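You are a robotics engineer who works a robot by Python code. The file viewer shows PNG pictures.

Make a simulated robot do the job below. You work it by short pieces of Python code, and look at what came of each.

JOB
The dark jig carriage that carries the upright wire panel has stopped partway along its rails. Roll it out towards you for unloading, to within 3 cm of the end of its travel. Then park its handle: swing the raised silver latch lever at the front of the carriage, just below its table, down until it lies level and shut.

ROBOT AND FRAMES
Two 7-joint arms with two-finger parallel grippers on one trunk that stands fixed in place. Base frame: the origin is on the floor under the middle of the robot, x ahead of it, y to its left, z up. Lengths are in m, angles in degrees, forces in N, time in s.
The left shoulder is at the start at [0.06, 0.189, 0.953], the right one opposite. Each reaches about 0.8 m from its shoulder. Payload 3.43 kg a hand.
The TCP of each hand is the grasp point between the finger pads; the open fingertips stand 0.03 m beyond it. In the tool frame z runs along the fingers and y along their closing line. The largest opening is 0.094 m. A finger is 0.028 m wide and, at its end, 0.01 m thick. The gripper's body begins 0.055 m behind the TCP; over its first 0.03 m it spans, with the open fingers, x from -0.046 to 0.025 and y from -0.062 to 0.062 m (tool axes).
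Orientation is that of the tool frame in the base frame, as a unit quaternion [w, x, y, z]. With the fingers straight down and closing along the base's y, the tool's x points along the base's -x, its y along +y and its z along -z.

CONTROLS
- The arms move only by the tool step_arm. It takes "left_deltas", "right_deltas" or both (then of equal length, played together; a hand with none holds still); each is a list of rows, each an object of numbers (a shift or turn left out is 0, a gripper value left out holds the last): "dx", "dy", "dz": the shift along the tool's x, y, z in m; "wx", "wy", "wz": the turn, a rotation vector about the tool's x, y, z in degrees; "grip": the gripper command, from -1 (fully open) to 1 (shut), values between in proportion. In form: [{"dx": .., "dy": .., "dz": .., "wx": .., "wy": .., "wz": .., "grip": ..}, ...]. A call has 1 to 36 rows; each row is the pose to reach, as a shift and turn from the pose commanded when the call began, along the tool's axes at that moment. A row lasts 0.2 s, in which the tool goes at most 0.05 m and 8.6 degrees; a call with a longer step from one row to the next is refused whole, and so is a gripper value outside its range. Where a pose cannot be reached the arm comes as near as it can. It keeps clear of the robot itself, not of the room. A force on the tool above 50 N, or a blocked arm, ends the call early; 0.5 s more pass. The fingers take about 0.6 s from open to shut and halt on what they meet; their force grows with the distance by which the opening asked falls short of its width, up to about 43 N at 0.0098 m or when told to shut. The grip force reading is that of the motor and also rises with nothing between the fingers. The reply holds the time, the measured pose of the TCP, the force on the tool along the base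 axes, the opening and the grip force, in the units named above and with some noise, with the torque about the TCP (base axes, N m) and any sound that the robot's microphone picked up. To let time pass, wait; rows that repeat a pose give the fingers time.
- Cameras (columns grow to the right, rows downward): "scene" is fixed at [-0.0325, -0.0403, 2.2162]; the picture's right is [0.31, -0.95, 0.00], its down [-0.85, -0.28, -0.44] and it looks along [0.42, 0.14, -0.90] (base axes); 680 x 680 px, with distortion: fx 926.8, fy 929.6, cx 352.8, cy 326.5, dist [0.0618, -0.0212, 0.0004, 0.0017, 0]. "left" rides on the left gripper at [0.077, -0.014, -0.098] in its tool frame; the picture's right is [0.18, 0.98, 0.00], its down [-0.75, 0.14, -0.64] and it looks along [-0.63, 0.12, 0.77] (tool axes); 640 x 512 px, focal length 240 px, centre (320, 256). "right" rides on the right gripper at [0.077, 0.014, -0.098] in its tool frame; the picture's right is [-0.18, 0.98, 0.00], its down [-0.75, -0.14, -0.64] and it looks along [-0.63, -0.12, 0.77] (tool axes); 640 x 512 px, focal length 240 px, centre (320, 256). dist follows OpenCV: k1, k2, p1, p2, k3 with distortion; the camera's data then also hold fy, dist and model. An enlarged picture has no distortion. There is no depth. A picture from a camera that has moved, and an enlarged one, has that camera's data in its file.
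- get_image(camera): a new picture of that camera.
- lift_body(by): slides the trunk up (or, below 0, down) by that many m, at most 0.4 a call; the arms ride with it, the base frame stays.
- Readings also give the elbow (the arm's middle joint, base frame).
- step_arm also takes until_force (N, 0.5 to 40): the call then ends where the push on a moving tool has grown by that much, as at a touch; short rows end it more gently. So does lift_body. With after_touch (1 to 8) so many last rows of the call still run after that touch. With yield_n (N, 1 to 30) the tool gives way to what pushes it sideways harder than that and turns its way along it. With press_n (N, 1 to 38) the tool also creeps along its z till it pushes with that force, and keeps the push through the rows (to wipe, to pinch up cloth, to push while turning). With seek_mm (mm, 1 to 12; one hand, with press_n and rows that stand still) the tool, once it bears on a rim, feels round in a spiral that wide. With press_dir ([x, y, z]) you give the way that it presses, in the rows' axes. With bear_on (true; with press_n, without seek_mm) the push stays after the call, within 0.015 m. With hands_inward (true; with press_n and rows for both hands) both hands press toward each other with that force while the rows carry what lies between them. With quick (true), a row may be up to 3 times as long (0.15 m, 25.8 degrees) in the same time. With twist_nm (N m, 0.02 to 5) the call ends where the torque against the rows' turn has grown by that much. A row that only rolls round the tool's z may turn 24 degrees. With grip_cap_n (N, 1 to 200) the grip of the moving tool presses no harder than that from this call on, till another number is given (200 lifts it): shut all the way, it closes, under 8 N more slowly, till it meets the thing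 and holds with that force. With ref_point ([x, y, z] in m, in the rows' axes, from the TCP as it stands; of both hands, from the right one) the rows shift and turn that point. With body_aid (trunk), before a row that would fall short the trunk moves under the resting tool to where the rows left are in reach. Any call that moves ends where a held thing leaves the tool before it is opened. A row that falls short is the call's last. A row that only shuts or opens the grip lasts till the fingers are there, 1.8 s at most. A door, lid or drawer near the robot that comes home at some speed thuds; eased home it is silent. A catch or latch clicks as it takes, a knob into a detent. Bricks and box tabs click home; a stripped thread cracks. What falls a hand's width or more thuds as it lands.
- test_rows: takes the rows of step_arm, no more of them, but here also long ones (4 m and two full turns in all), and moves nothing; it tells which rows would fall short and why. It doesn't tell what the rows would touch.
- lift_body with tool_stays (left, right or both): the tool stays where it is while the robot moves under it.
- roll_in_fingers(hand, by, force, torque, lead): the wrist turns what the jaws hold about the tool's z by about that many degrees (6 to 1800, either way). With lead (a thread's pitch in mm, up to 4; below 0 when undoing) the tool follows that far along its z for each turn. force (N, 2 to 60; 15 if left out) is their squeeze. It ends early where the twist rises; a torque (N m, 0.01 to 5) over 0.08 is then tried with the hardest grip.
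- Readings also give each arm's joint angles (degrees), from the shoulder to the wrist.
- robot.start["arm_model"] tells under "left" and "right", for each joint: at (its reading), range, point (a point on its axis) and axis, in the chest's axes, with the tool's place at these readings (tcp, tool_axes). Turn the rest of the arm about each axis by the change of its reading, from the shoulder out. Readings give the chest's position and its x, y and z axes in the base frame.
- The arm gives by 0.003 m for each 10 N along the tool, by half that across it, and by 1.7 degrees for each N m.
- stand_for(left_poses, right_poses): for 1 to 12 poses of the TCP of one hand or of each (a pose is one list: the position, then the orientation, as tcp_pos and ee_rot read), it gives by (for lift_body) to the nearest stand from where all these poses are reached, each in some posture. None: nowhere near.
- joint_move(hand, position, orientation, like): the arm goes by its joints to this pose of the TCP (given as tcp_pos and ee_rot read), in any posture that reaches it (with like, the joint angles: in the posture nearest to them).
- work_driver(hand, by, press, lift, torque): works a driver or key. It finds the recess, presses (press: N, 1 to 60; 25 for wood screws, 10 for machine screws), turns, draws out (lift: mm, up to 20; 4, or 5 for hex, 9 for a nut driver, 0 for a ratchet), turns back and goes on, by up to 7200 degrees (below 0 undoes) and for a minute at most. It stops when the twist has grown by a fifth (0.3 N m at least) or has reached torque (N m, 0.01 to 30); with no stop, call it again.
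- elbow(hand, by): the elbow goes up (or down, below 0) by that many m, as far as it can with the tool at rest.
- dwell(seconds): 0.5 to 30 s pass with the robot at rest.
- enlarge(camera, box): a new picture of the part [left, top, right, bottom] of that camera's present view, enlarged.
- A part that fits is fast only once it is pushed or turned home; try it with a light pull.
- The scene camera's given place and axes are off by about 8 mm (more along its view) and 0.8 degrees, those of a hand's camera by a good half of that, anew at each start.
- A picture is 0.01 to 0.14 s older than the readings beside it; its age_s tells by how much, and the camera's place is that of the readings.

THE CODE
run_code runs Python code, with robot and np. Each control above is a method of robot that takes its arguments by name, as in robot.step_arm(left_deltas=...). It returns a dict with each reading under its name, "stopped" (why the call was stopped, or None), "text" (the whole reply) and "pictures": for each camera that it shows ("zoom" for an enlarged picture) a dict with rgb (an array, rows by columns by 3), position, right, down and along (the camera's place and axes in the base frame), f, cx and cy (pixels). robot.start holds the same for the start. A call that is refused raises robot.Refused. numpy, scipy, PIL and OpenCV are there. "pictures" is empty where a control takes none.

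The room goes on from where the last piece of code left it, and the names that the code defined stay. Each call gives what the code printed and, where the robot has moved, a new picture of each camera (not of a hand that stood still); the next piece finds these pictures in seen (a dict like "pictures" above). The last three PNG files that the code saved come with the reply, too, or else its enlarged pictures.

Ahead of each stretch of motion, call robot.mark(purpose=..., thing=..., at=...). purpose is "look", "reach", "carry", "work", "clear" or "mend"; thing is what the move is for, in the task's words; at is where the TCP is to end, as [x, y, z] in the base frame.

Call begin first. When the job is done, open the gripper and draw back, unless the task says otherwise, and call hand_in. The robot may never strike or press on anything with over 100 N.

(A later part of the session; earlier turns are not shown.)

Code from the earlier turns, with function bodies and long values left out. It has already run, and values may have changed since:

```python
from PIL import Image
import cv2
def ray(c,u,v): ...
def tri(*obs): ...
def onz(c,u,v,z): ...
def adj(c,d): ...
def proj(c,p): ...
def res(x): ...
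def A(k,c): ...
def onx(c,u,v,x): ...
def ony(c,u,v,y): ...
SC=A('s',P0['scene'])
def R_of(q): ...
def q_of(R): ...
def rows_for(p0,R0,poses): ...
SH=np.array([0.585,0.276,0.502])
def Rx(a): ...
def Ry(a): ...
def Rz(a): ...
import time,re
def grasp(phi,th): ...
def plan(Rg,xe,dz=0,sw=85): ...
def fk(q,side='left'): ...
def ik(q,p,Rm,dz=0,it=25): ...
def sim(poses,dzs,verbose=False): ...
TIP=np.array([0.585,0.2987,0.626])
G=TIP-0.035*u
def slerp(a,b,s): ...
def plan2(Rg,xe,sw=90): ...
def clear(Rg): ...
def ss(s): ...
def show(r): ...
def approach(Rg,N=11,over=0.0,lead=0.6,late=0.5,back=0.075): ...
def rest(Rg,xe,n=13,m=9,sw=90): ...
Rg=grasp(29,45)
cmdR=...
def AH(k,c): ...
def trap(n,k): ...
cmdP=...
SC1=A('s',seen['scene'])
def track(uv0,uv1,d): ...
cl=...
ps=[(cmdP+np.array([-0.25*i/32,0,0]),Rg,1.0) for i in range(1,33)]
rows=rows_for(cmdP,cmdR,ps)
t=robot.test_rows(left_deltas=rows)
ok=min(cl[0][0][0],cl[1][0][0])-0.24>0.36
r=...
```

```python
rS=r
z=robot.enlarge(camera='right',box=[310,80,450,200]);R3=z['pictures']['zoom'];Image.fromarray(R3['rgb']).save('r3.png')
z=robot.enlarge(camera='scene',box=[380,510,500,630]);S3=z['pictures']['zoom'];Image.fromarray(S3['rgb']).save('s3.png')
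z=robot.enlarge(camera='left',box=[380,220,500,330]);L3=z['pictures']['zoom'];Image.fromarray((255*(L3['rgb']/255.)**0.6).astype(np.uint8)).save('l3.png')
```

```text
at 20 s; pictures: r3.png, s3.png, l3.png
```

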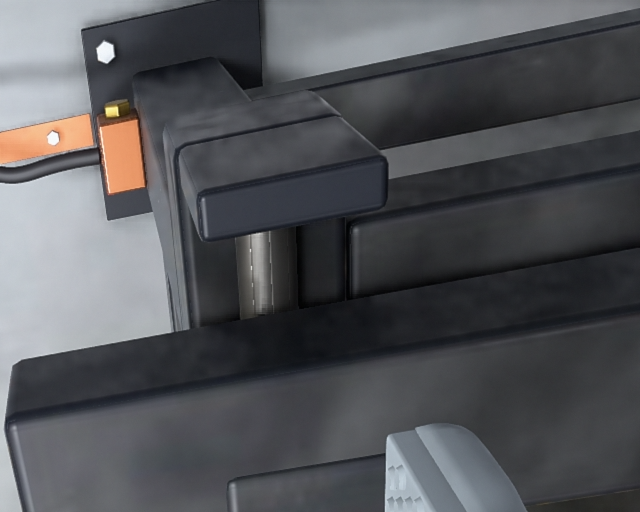

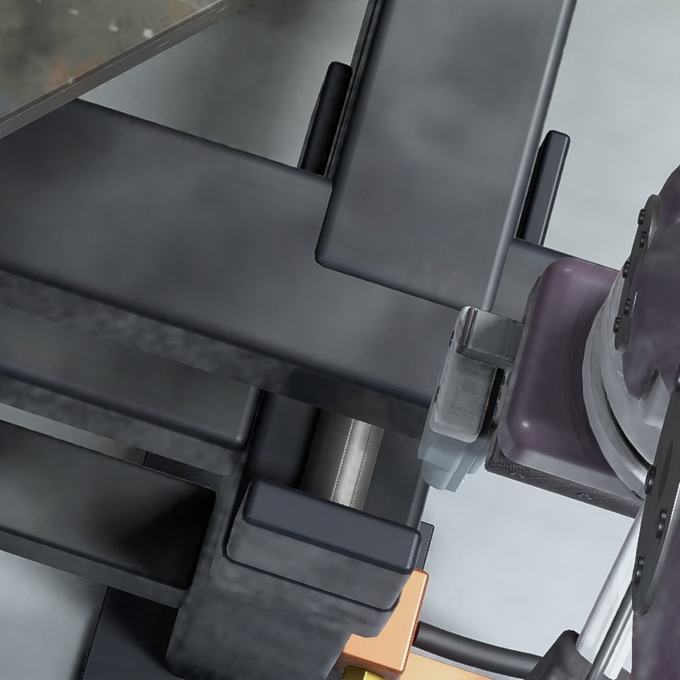

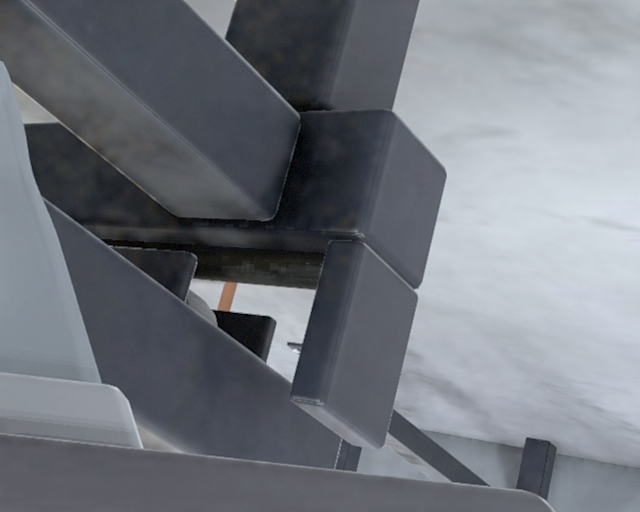

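```python
r3=AH('r',R3);s3=A('s',S3)
print('plate top rear corners',tri((r3,205,240),(s3,421,535)),tri((r3,386,207),(s3,252,481)))
print('plate top front',tri((r3,199,194),(s3,413,571)),tri((r3,386,157),(s3,243,518)))
print('beam top front edge',onz(r3,8,424,0.548),onz(r3,639,308,0.548),onz(s3,0,272,0.548),onz(s3,430,402,0.548))
print('beam bottom front',onz(r3,18,360,0.497),onz(r3,639,248,0.497))
print('long beam',tri((r3,228,483),(s3,480,314)))
SC2=A('s',seen['scene'])
z=robot.enlarge(camera='scene',box=[170,440,320,590]);S4=z['pictures']['zoom'];Image.fromarray(S4['rgb']).save('s4.png')
z=robot.enlarge(camera='scene',box=[0,390,130,520]);S5=z['pictures']['zoom'];Image.fromarray((255*(S5['rgb']/255.)**0.6).astype(np.uint8)).save('s5.png')
z=robot.enlarge(camera='scene',box=[120,530,290,680]);S6=z['pictures']['zoom'];Image.fromarray((255*(S6['rgb']/255.)**0.7).astype(np.uint8)).save('s6.png')
```

```text
plate top rear corners (array([ 0.3084, -0.1423,  0.5224]), [0.0008, 0.0008]) (array([ 0.3099, -0.0876,  0.5163]), [0.0013, 0.0013])
plate top front (array([ 0.2976, -0.1427,  0.5163]), [0.0002, 0.0002]) (array([ 0.2975, -0.0877,  0.5151]), [0.0005, 0.0005])
beam top front edge [ 0.3448 -0.2098  0.548 ] [ 0.3427 -0.0228  0.548 ] [0.3399 0.0065 0.548 ] [ 0.3423 -0.1327  0.548 ]
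beam bottom front [ 0.3428 -0.2086  0.497 ] [ 0.3428 -0.0026  0.497 ]
long beam (array([ 0.3734, -0.1422,  0.552 ]), [0.002, 0.002])
at 20 s; pictures: s4.png, s5.png, s6.png
```

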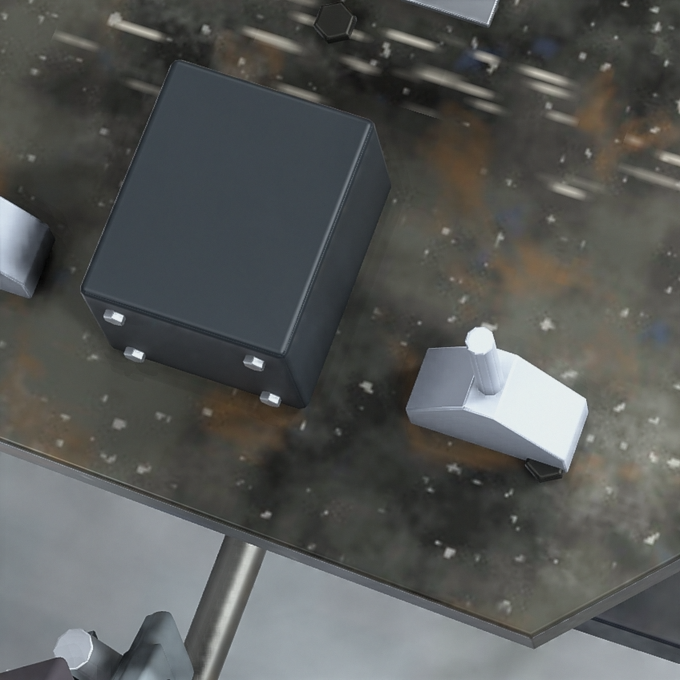

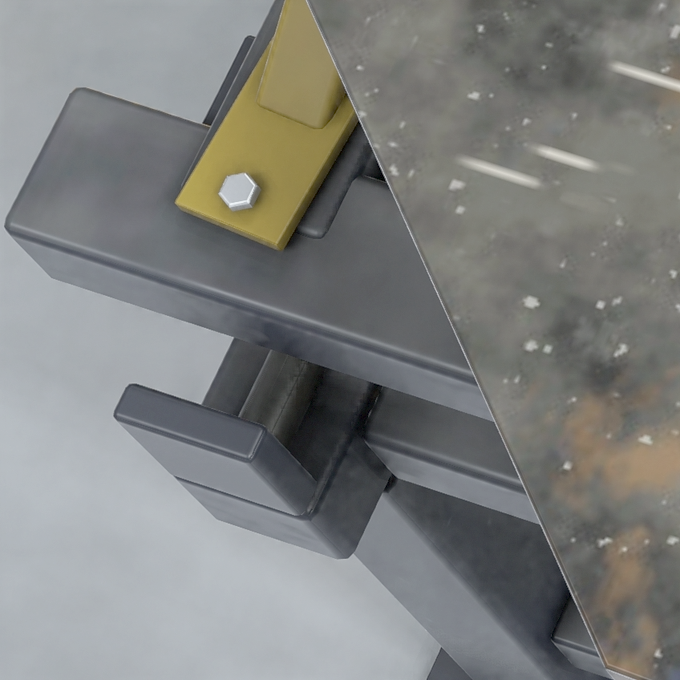

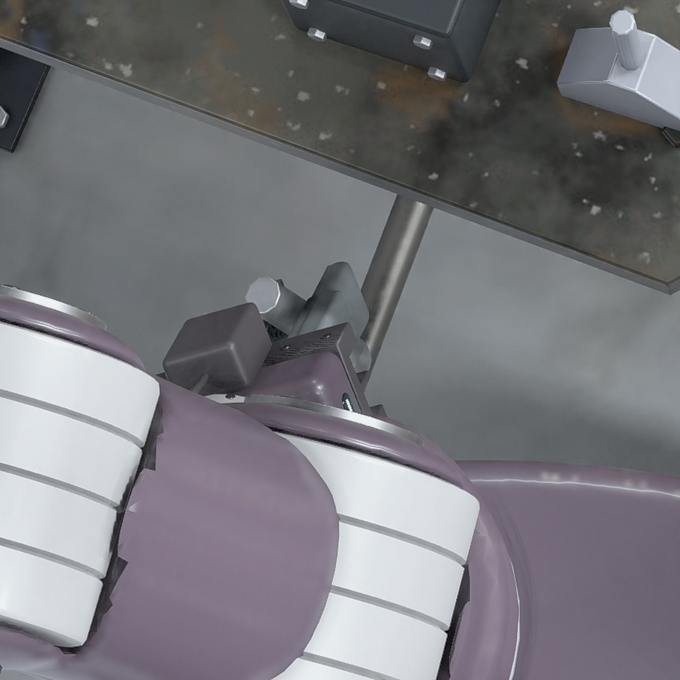

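```python
robot.mark(purpose='work',thing='jig carriage, drawn home against the end of its travel',at=[0.18,float(G[1]),float(G[2])])
pd=Rg.inv().apply([-1,0,0])
r=robot.step_arm(left_deltas=[dict(grip=1.0)]*5,press_n=36,press_dir=[float(v) for v in pd]);show(r)
```

```text
clock: 21.4
left_tcp_pos: [0.1802, 0.2883, 0.5946]
left_ee_rot: [0.33, -0.283, 0.899, -0.048]
left_wrist_force: [38.6, 1.6, 14.0]
left_mean force: [32.19, 1.59, 12.55]
left_torque: [-0.04, 0.12, -0.15]
left_width: 0.0199
left_finger_force: 43.6
left_joint angles: [96.9, 28.4, 83.2, 104.4, -53.0, -52.2, -22.2]
left_elbow: [0.0364, 0.4021, 0.9932]
right_tcp_pos: [0.3, -0.1788, 0.7585]
right_ee_rot: [-0.002, 0.0, 1.0, -0.001]
right_wrist_force: [-0.1, 0.1, -0.6]
right_mean force: [0.11, 0.04, -0.04]
right_torque: [-0.01, 0.04, 0.01]
right_width: 0.094
right_finger_force: 0.0
right_joint angles: [-2.3, 10.1, 20.9, 135.2, -0.2, 13.9, 2.5]
right_elbow: [0.2025, -0.1832, 1.2185]
left joints allow a turn about the tool's z of: [150.0, -210.0]
trunk travel left (down, up): [-0.517, 0.473]
chest position: [0.0049, 0.0003, 0.9454]
chest axes: [[1.0, 0.0, -0.0035], [0.0, 1.0, 0.0], [0.0035, 0.0, 1.0]]
at 21 s; pictures: scene
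```

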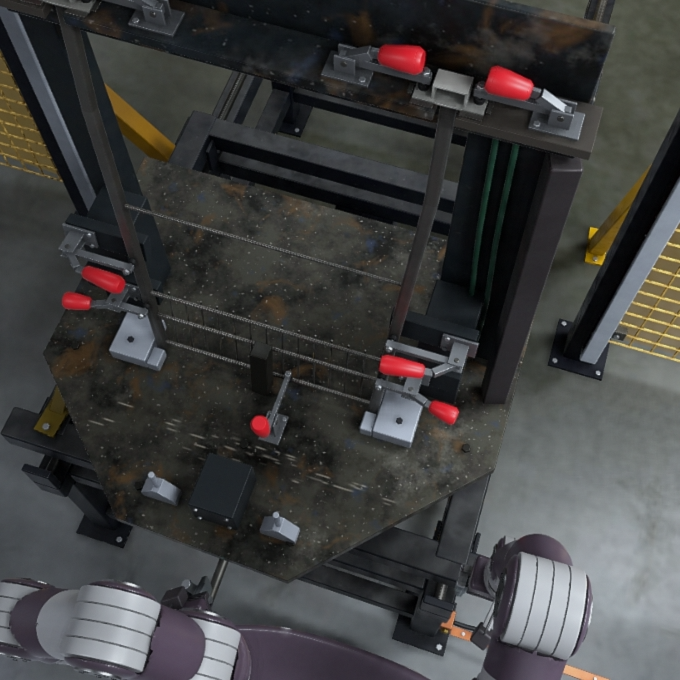

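```python
g=robot.get_image(camera='left');print(g['text'],list(g.keys()))
print(g['pictures']['left']['position'])
pm=np.array(r['left_tcp_pos']);Rm=R_of(r['left_ee_rot'])
def arc(p0,R0,c,angs,dx=0,k=3):
    return [(c+Rx(-a).apply(p0-c)+np.array([dx*min(1,(i+1)/k),0,0]),Rx(-a)*R0,1.0) for i,a in enumerate(angs)]
p0=np.array([0.173,G[1],G[2]]);c=np.array([0.173,SH[1],SH[2]])
t=robot.test_rows(left_deltas=rows_for(p0,Rg,arc(p0,Rg,c,np.linspace(0,100,26)[1:],0.006)));print(t['text'])
```

```text
taken ['stopped', 'text', 'taken', 'pictures']
[0.0779 0.2243 0.6319]
every row is in reach
at 21 s; pictures: scene
```

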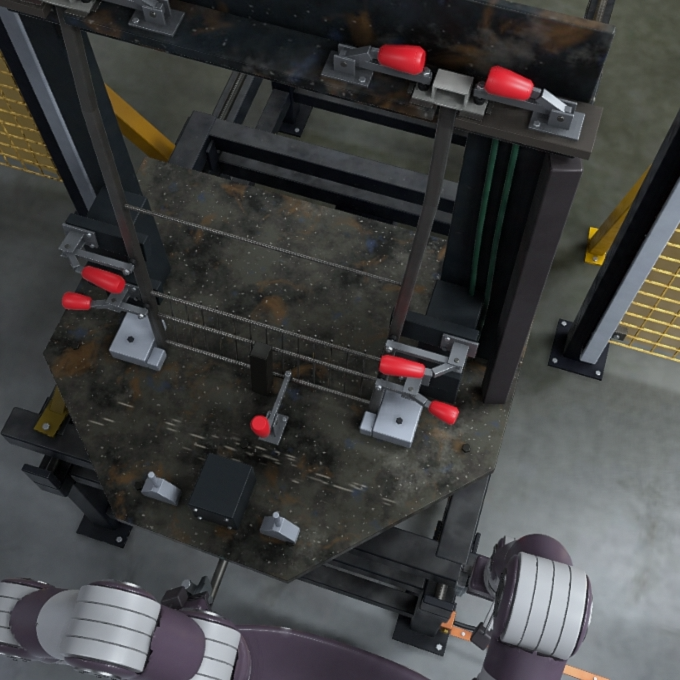

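```python
z=robot.enlarge(camera='scene',box=[120,530,290,680]);S7=z['pictures']['zoom']
a=cv2.cvtColor(S6['rgb'],cv2.COLOR_RGB2GRAY).astype(np.float32);b=cv2.cvtColor(S7['rgb'],cv2.COLOR_RGB2GRAY).astype(np.float32)
def shift(a,b,x0,y0,x1,y1,m=25):
    res=cv2.matchTemplate(b[max(0,y0-m):y1+m,max(0,x0-m):x1+m],a[y0:y1,x0:x1],cv2.TM_CCOEFF_NORMED)
    _,v,_,l=cv2.minMaxLoc(res);return l[0]-min(m,x0),l[1]-min(m,y0),round(v,2)
print('chest',shift(a,b,470,440,640,540),'table',shift(a,b,380,30,520,120),'hand',shift(a,b,240,260,380,360))
Image.fromarray(np.hstack([S6['rgb'],S7['rgb']])).save('cmp.png')
```

```text
chest (2, -5, 0.94) table (0, 0, 1.0) hand (0, 0, 0.97)
at 21 s; pictures: cmp.png
```

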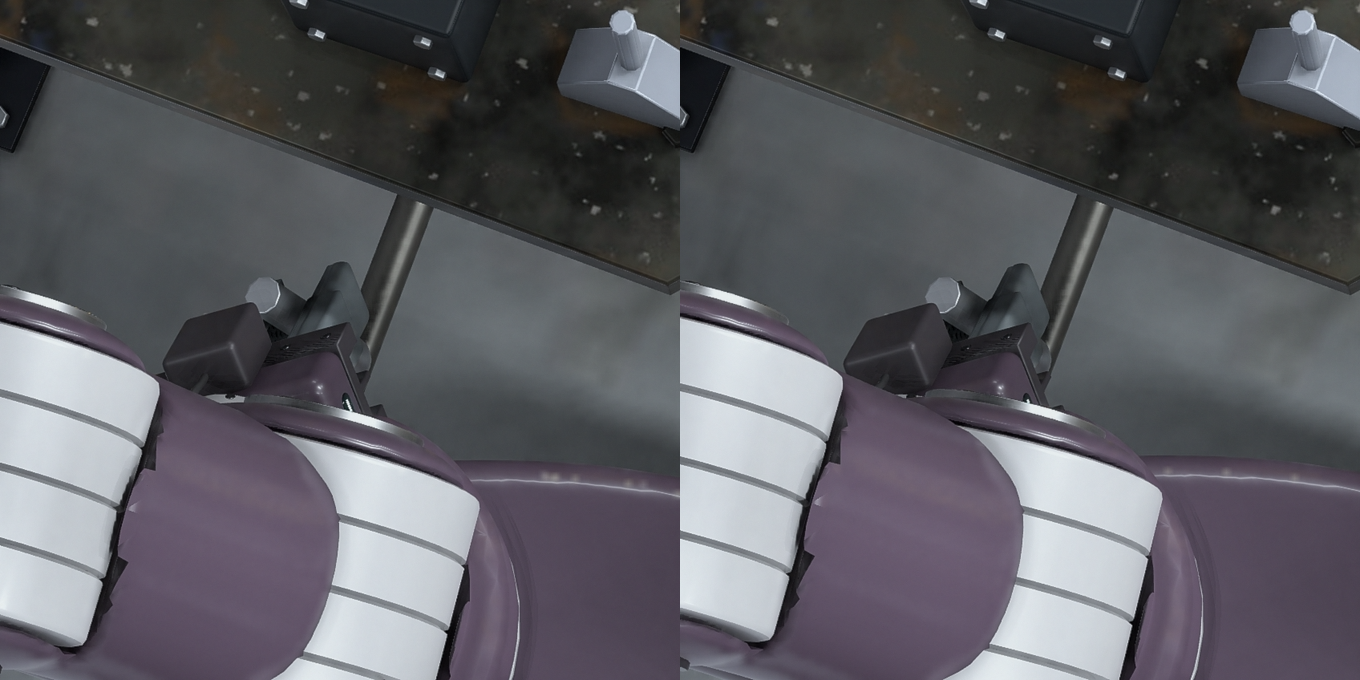

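```python
p0=np.array([0.1804,0.2885,0.5946]);c=np.array([0.1804,SH[1],SH[2]])
angs=list(np.array([1.5,4.5])) + list(np.linspace(4.5,66,15)[1:])+list(np.linspace(66,99,21)[1:])
ps=arc(p0,Rg,c,angs,0.002)
rows=rows_for(p0,Rg,ps)
t=robot.test_rows(left_deltas=rows);print(len(rows),t['text'])
if 'every row' in t['text']:
    robot.mark(purpose='work',thing='silver latch lever, swung down level and shut',at=[float(v) for v in c+Rx(-85).apply(p0-c)])
    r=robot.step_arm(left_deltas=rows,until_force=20);show(r)
    print('turned',np.degrees((R_of(r['left_ee_rot'])*Rg.inv()).as_rotvec()).round(1))
    d=np.array(r['left_tcp_pos'])-c;print('radius',np.hypot(d[1],d[2]),'angle',np.degrees(np.arctan2(d[1],d[2])-np.arctan2(*(p0-c)[1:])))
```

```text
36 every row is in reach
clock: 29.5
left_tcp_pos: [0.1789, 0.374, 0.4939]
left_ee_rot: [-0.038, 0.433, -0.605, 0.667]
left_wrist_force: [1.9, 1.4, 1.9]
left_torque: [-0.07, -0.1, 0.09]
left_width: 0.0199
left_finger_force: 42.5
left_joint angles: [91.5, 113.1, 3.8, 55.4, -142.9, -89.9, 127.0]
left_elbow: [0.0528, 0.4584, 0.781]
right_tcp_pos: [0.2992, -0.1794, 0.7604]
right_ee_rot: [-0.001, 0.0, 1.0, -0.001]
right_wrist_force: [-0.5, -1.0, 0.2]
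right_torque: [0.03, 0.0, -0.02]
right_width: 0.094
right_finger_force: 0.1
right_joint angles: [-2.2, 10.2, 20.8, 134.9, -0.2, 14.1, 2.5]
right_elbow: [0.2024, -0.1815, 1.2203]
left joints allow a turn about the tool's z of: [300.0, -40.0]
trunk travel left (down, up): [-0.518, 0.472]
chest position: [0.0003, 0.0009, 0.9444]
chest axes: [[1.0, 0.0004, -0.0004], [-0.0004, 1.0, -0.001], [0.0004, 0.001, 1.0]]
heard: click
stopped in row 32 (left hand): the force on the tool changed by as much as was asked; the commanded pose now lies on the row's line, as far along as the tool got
turned [-89.1  -0.8  -0.3]
radius 0.09833417513763969 angle 87.0370915026121
at 30 s; pictures: scene, left
```

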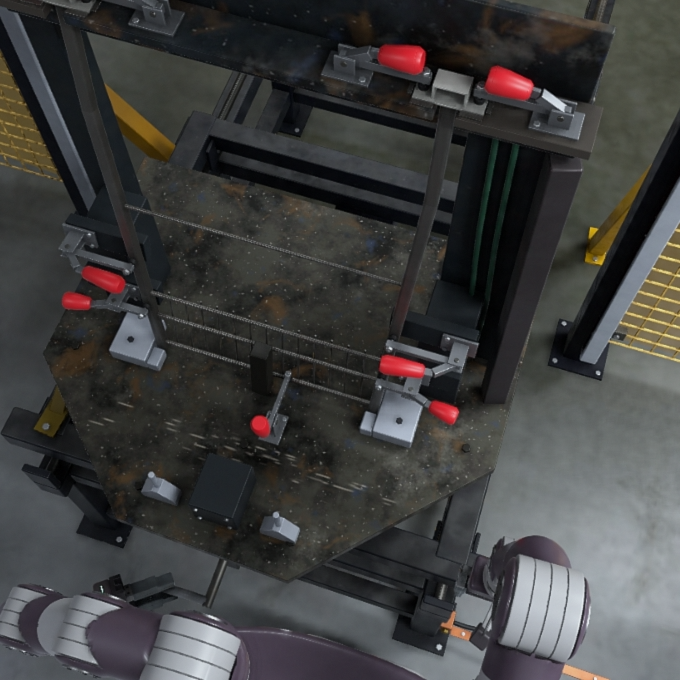

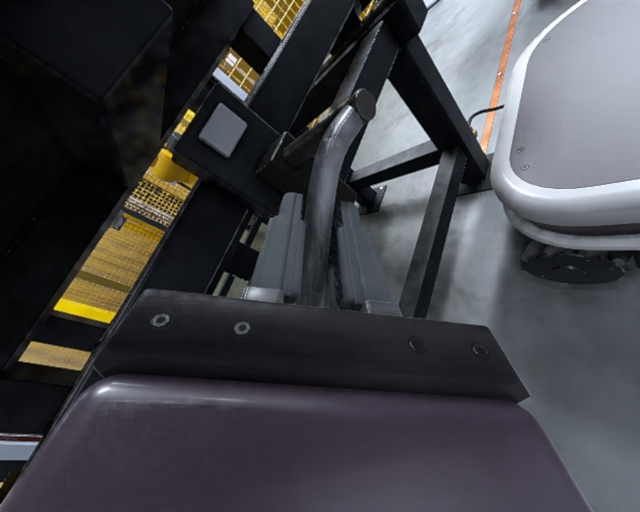

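```python
z=robot.enlarge(camera='left',box=[190,70,410,250]);L4=z['pictures']['zoom'];Image.fromarray((255*(L4['rgb']/255.)**0.55).astype(np.uint8)).save('l4.png')
z=robot.enlarge(camera='scene',box=[120,530,290,680]);S8=z['pictures']['zoom'];Image.fromarray((255*(S8['rgb']/255.)**0.7).astype(np.uint8)).save('s8.png')
b=cv2.cvtColor(S8['rgb'],cv2.COLOR_RGB2GRAY).astype(np.float32);print('table',shift(a,b,380,30,520,120))
pm=np.array(r['left_tcp_pos']);Rm=R_of(r['left_ee_rot']);M=Rm.as_matrix();print(M.round(2))
d1=-M[:,2]*0.92+M[:,0]*0.38;d1/=np.linalg.norm(d1);print(d1)
P1=pm+0.075*d1;P2=pm+0.095*d1+np.array([0,0,0.06])
out=[(pm,Rm,-0.3)]
for i in range(1,9):
    s=ss(i/8);out.append(((1-s)**2*pm+2*s*(1-s)*P1+s*s*P2,Rm,-0.3-0.7*ss(max(0,(i-3)/5))))
for o in out:print(Rm.inv().apply(o[0]-pm).round(3),round(o[2],2))
rows_out=rows_for(pm,Rm,out)
print(robot.test_rows(left_deltas=rows_out)['text'],P2)
```

```text
table (0, 0, 1.0)
[[-0.62 -0.47  0.62]
 [-0.57 -0.26 -0.77]
 [ 0.53 -0.84 -0.11]]
[-0.81394337  0.49623622  0.30206921]
[0. 0. 0.] -0.3
[ 0.002 -0.    -0.006] -0.3
[ 0.009 -0.001 -0.021] -0.3
[ 0.019 -0.005 -0.039] -0.3
[ 0.031 -0.013 -0.058] -0.37
[ 0.044 -0.024 -0.074] -0.55
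[ 0.056 -0.036 -0.085] -0.75
[ 0.065 -0.046 -0.092] -0.93
[ 0.068 -0.05  -0.094] -1.0
every row is in reach [0.10157538 0.42114244 0.58259658]
at 30 s; pictures: scene, l4.png, s8.png
```

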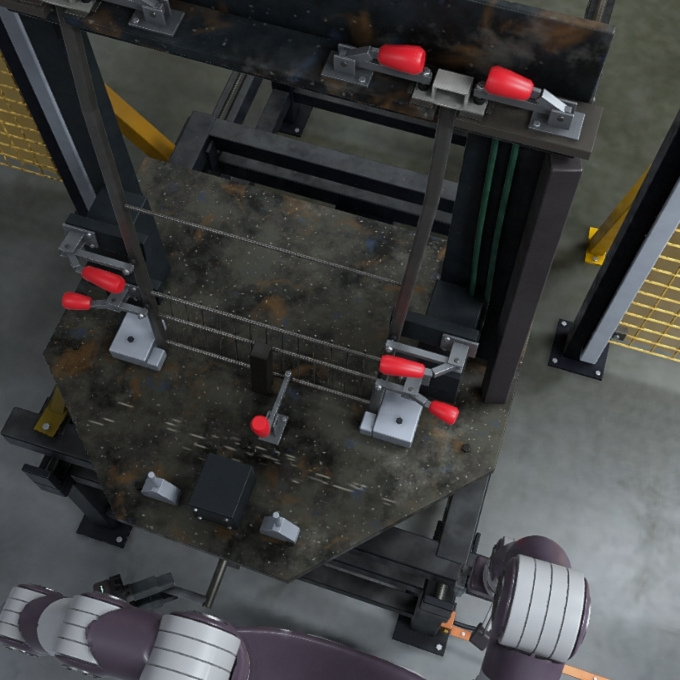

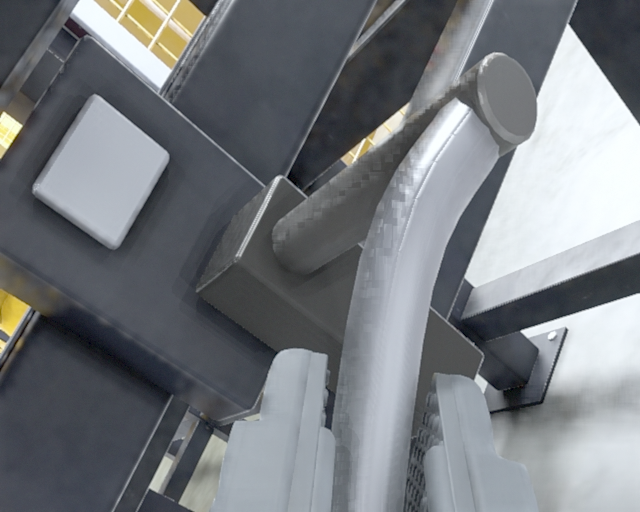

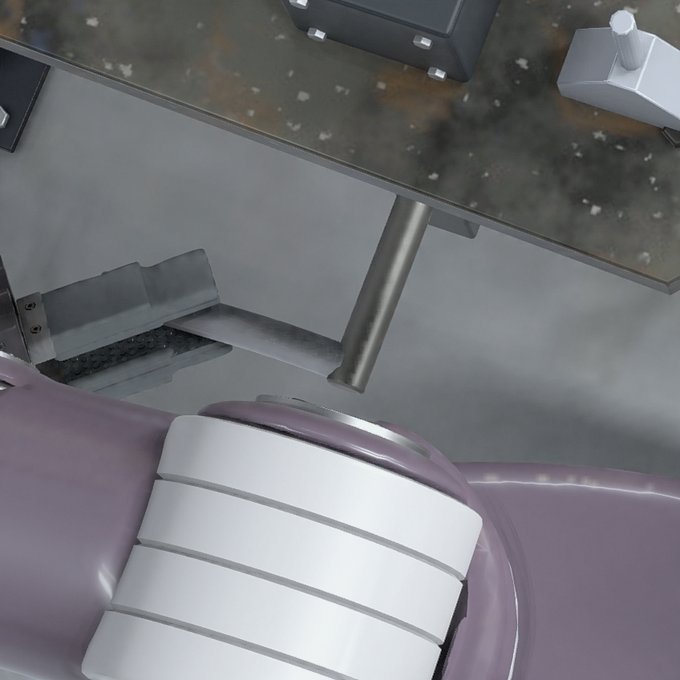

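```python
c4=AH('l',L4)
q1,q2=onx(c4,279,177,0.2645),onx(c4,484,357,0.2645);print(q1,q2,'dog off vertical',np.degrees(np.arctan2(q2[1]-q1[1],q1[2]-q2[2])))
robot.mark(purpose='clear',thing='silver latch lever',at=[float(v) for v in P2])
r=robot.step_arm(left_deltas=rows_out);show(r)
```

```text
[0.2645 0.2657 0.5187] [0.2645 0.2652 0.4215] dog off vertical -0.29472877650105545
clock: 32.1
left_tcp_pos: [0.1025, 0.42, 0.5822]
left_ee_rot: [-0.038, 0.436, -0.608, 0.662]
left_wrist_force: [-0.2, -0.4, -0.4]
left_torque: [0.01, -0.01, 0.0]
left_width: 0.0935
left_finger_force: 0.0
left_joint angles: [102.5, 95.9, 4.7, 67.2, -153.7, -93.9, 127.7]
left_elbow: [-0.0042, 0.4918, 0.8643]
right_tcp_pos: [0.2989, -0.1793, 0.7605]
right_ee_rot: [-0.001, 0.0, 1.0, -0.001]
right_wrist_force: [-0.9, -0.4, 0.1]
right_torque: [0.0, 0.01, 0.01]
right_width: 0.094
right_finger_force: 0.1
right_joint angles: [-2.1, 10.2, 20.9, 134.9, -0.2, 14.0, 2.3]
right_elbow: [0.2016, -0.1833, 1.218]
left joints allow a turn about the tool's z of: [300.0, -40.0]
trunk travel left (down, up): [-0.518, 0.472]
chest position: [0.0001, 0.0013, 0.9447]
chest axes: [[1.0, 0.0, 0.0], [0.0, 1.0, -0.0014], [0.0, 0.0014, 1.0]]
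at 32 s; pictures: scene, left
```

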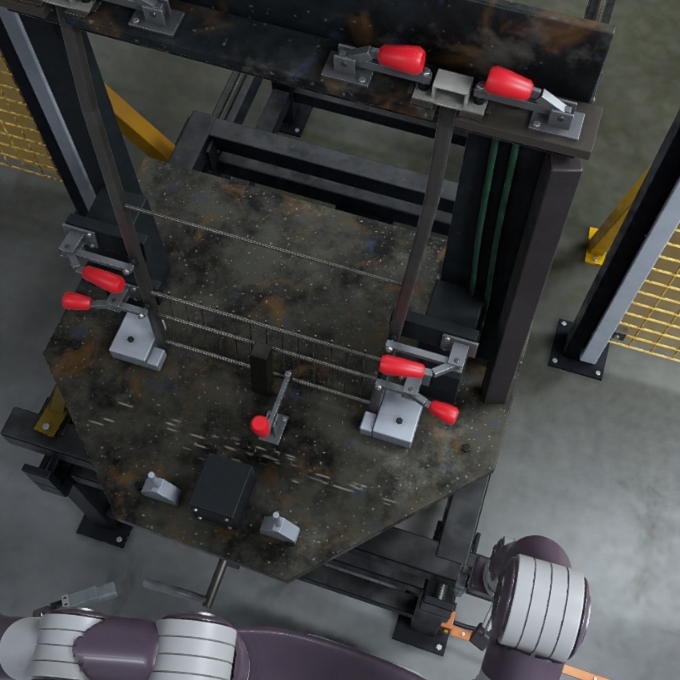

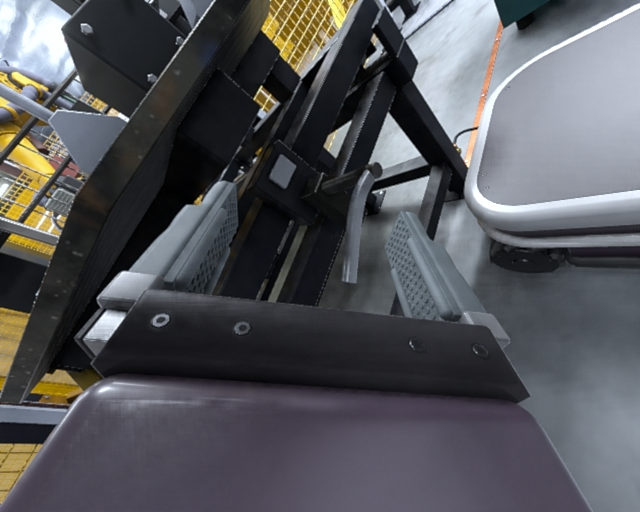

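```python
time.sleep(2)
z=robot.enlarge(camera='scene',box=[120,530,290,680]);S9=z['pictures']['zoom'];Image.fromarray((255*(S9['rgb']/255.)**0.7).astype(np.uint8)).save('s9.png')
b=cv2.cvtColor(S9['rgb'],cv2.COLOR_RGB2GRAY).astype(np.float32);print('table',shift(a,b,380,30,520,120))
z=robot.enlarge(camera='left',box=[260,140,420,300]);L5=z['pictures']['zoom'];im=(255*(L5['rgb']/255.)**0.55).astype(np.uint8).copy();c5=AH('l',L5)
cc=np.array([0.1815,SH[1],SH[2]])
for p in (cc+Rx(-89).apply(TIP-SH),cc-[0.01,0,0],q1,q2):
    cv2.circle(im,tuple(int(round(v)) for v in proj(c5,p)),3,(255,0,0),-1)
Image.fromarray(im).save('l5.png')
```

```text
table (0, 0, 1.0)
at 32 s; pictures: s9.png, l5.png
```

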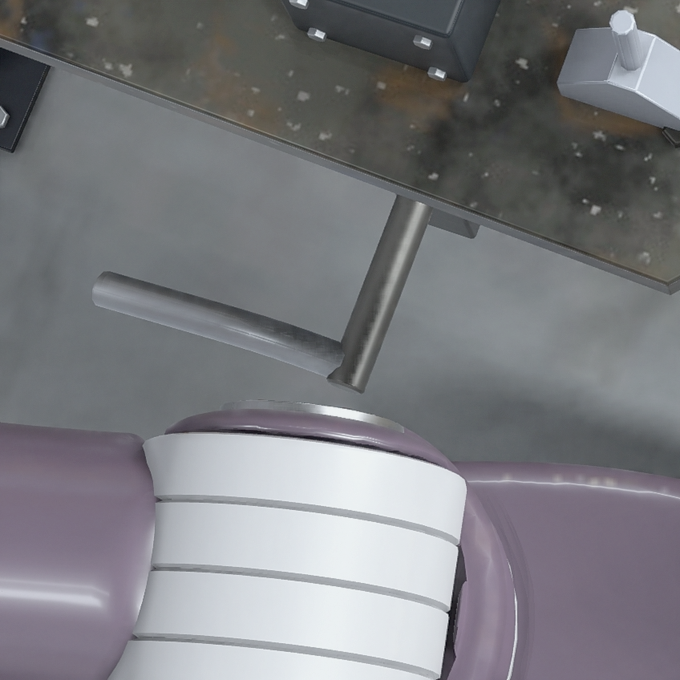

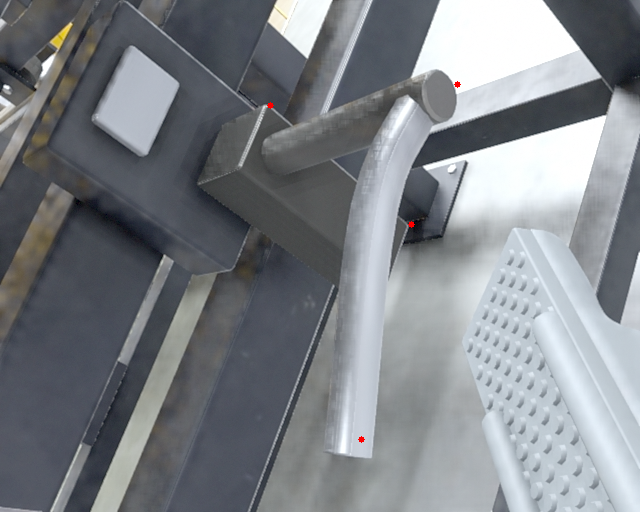

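Request:
hand_in()

```text
Handed in.
```

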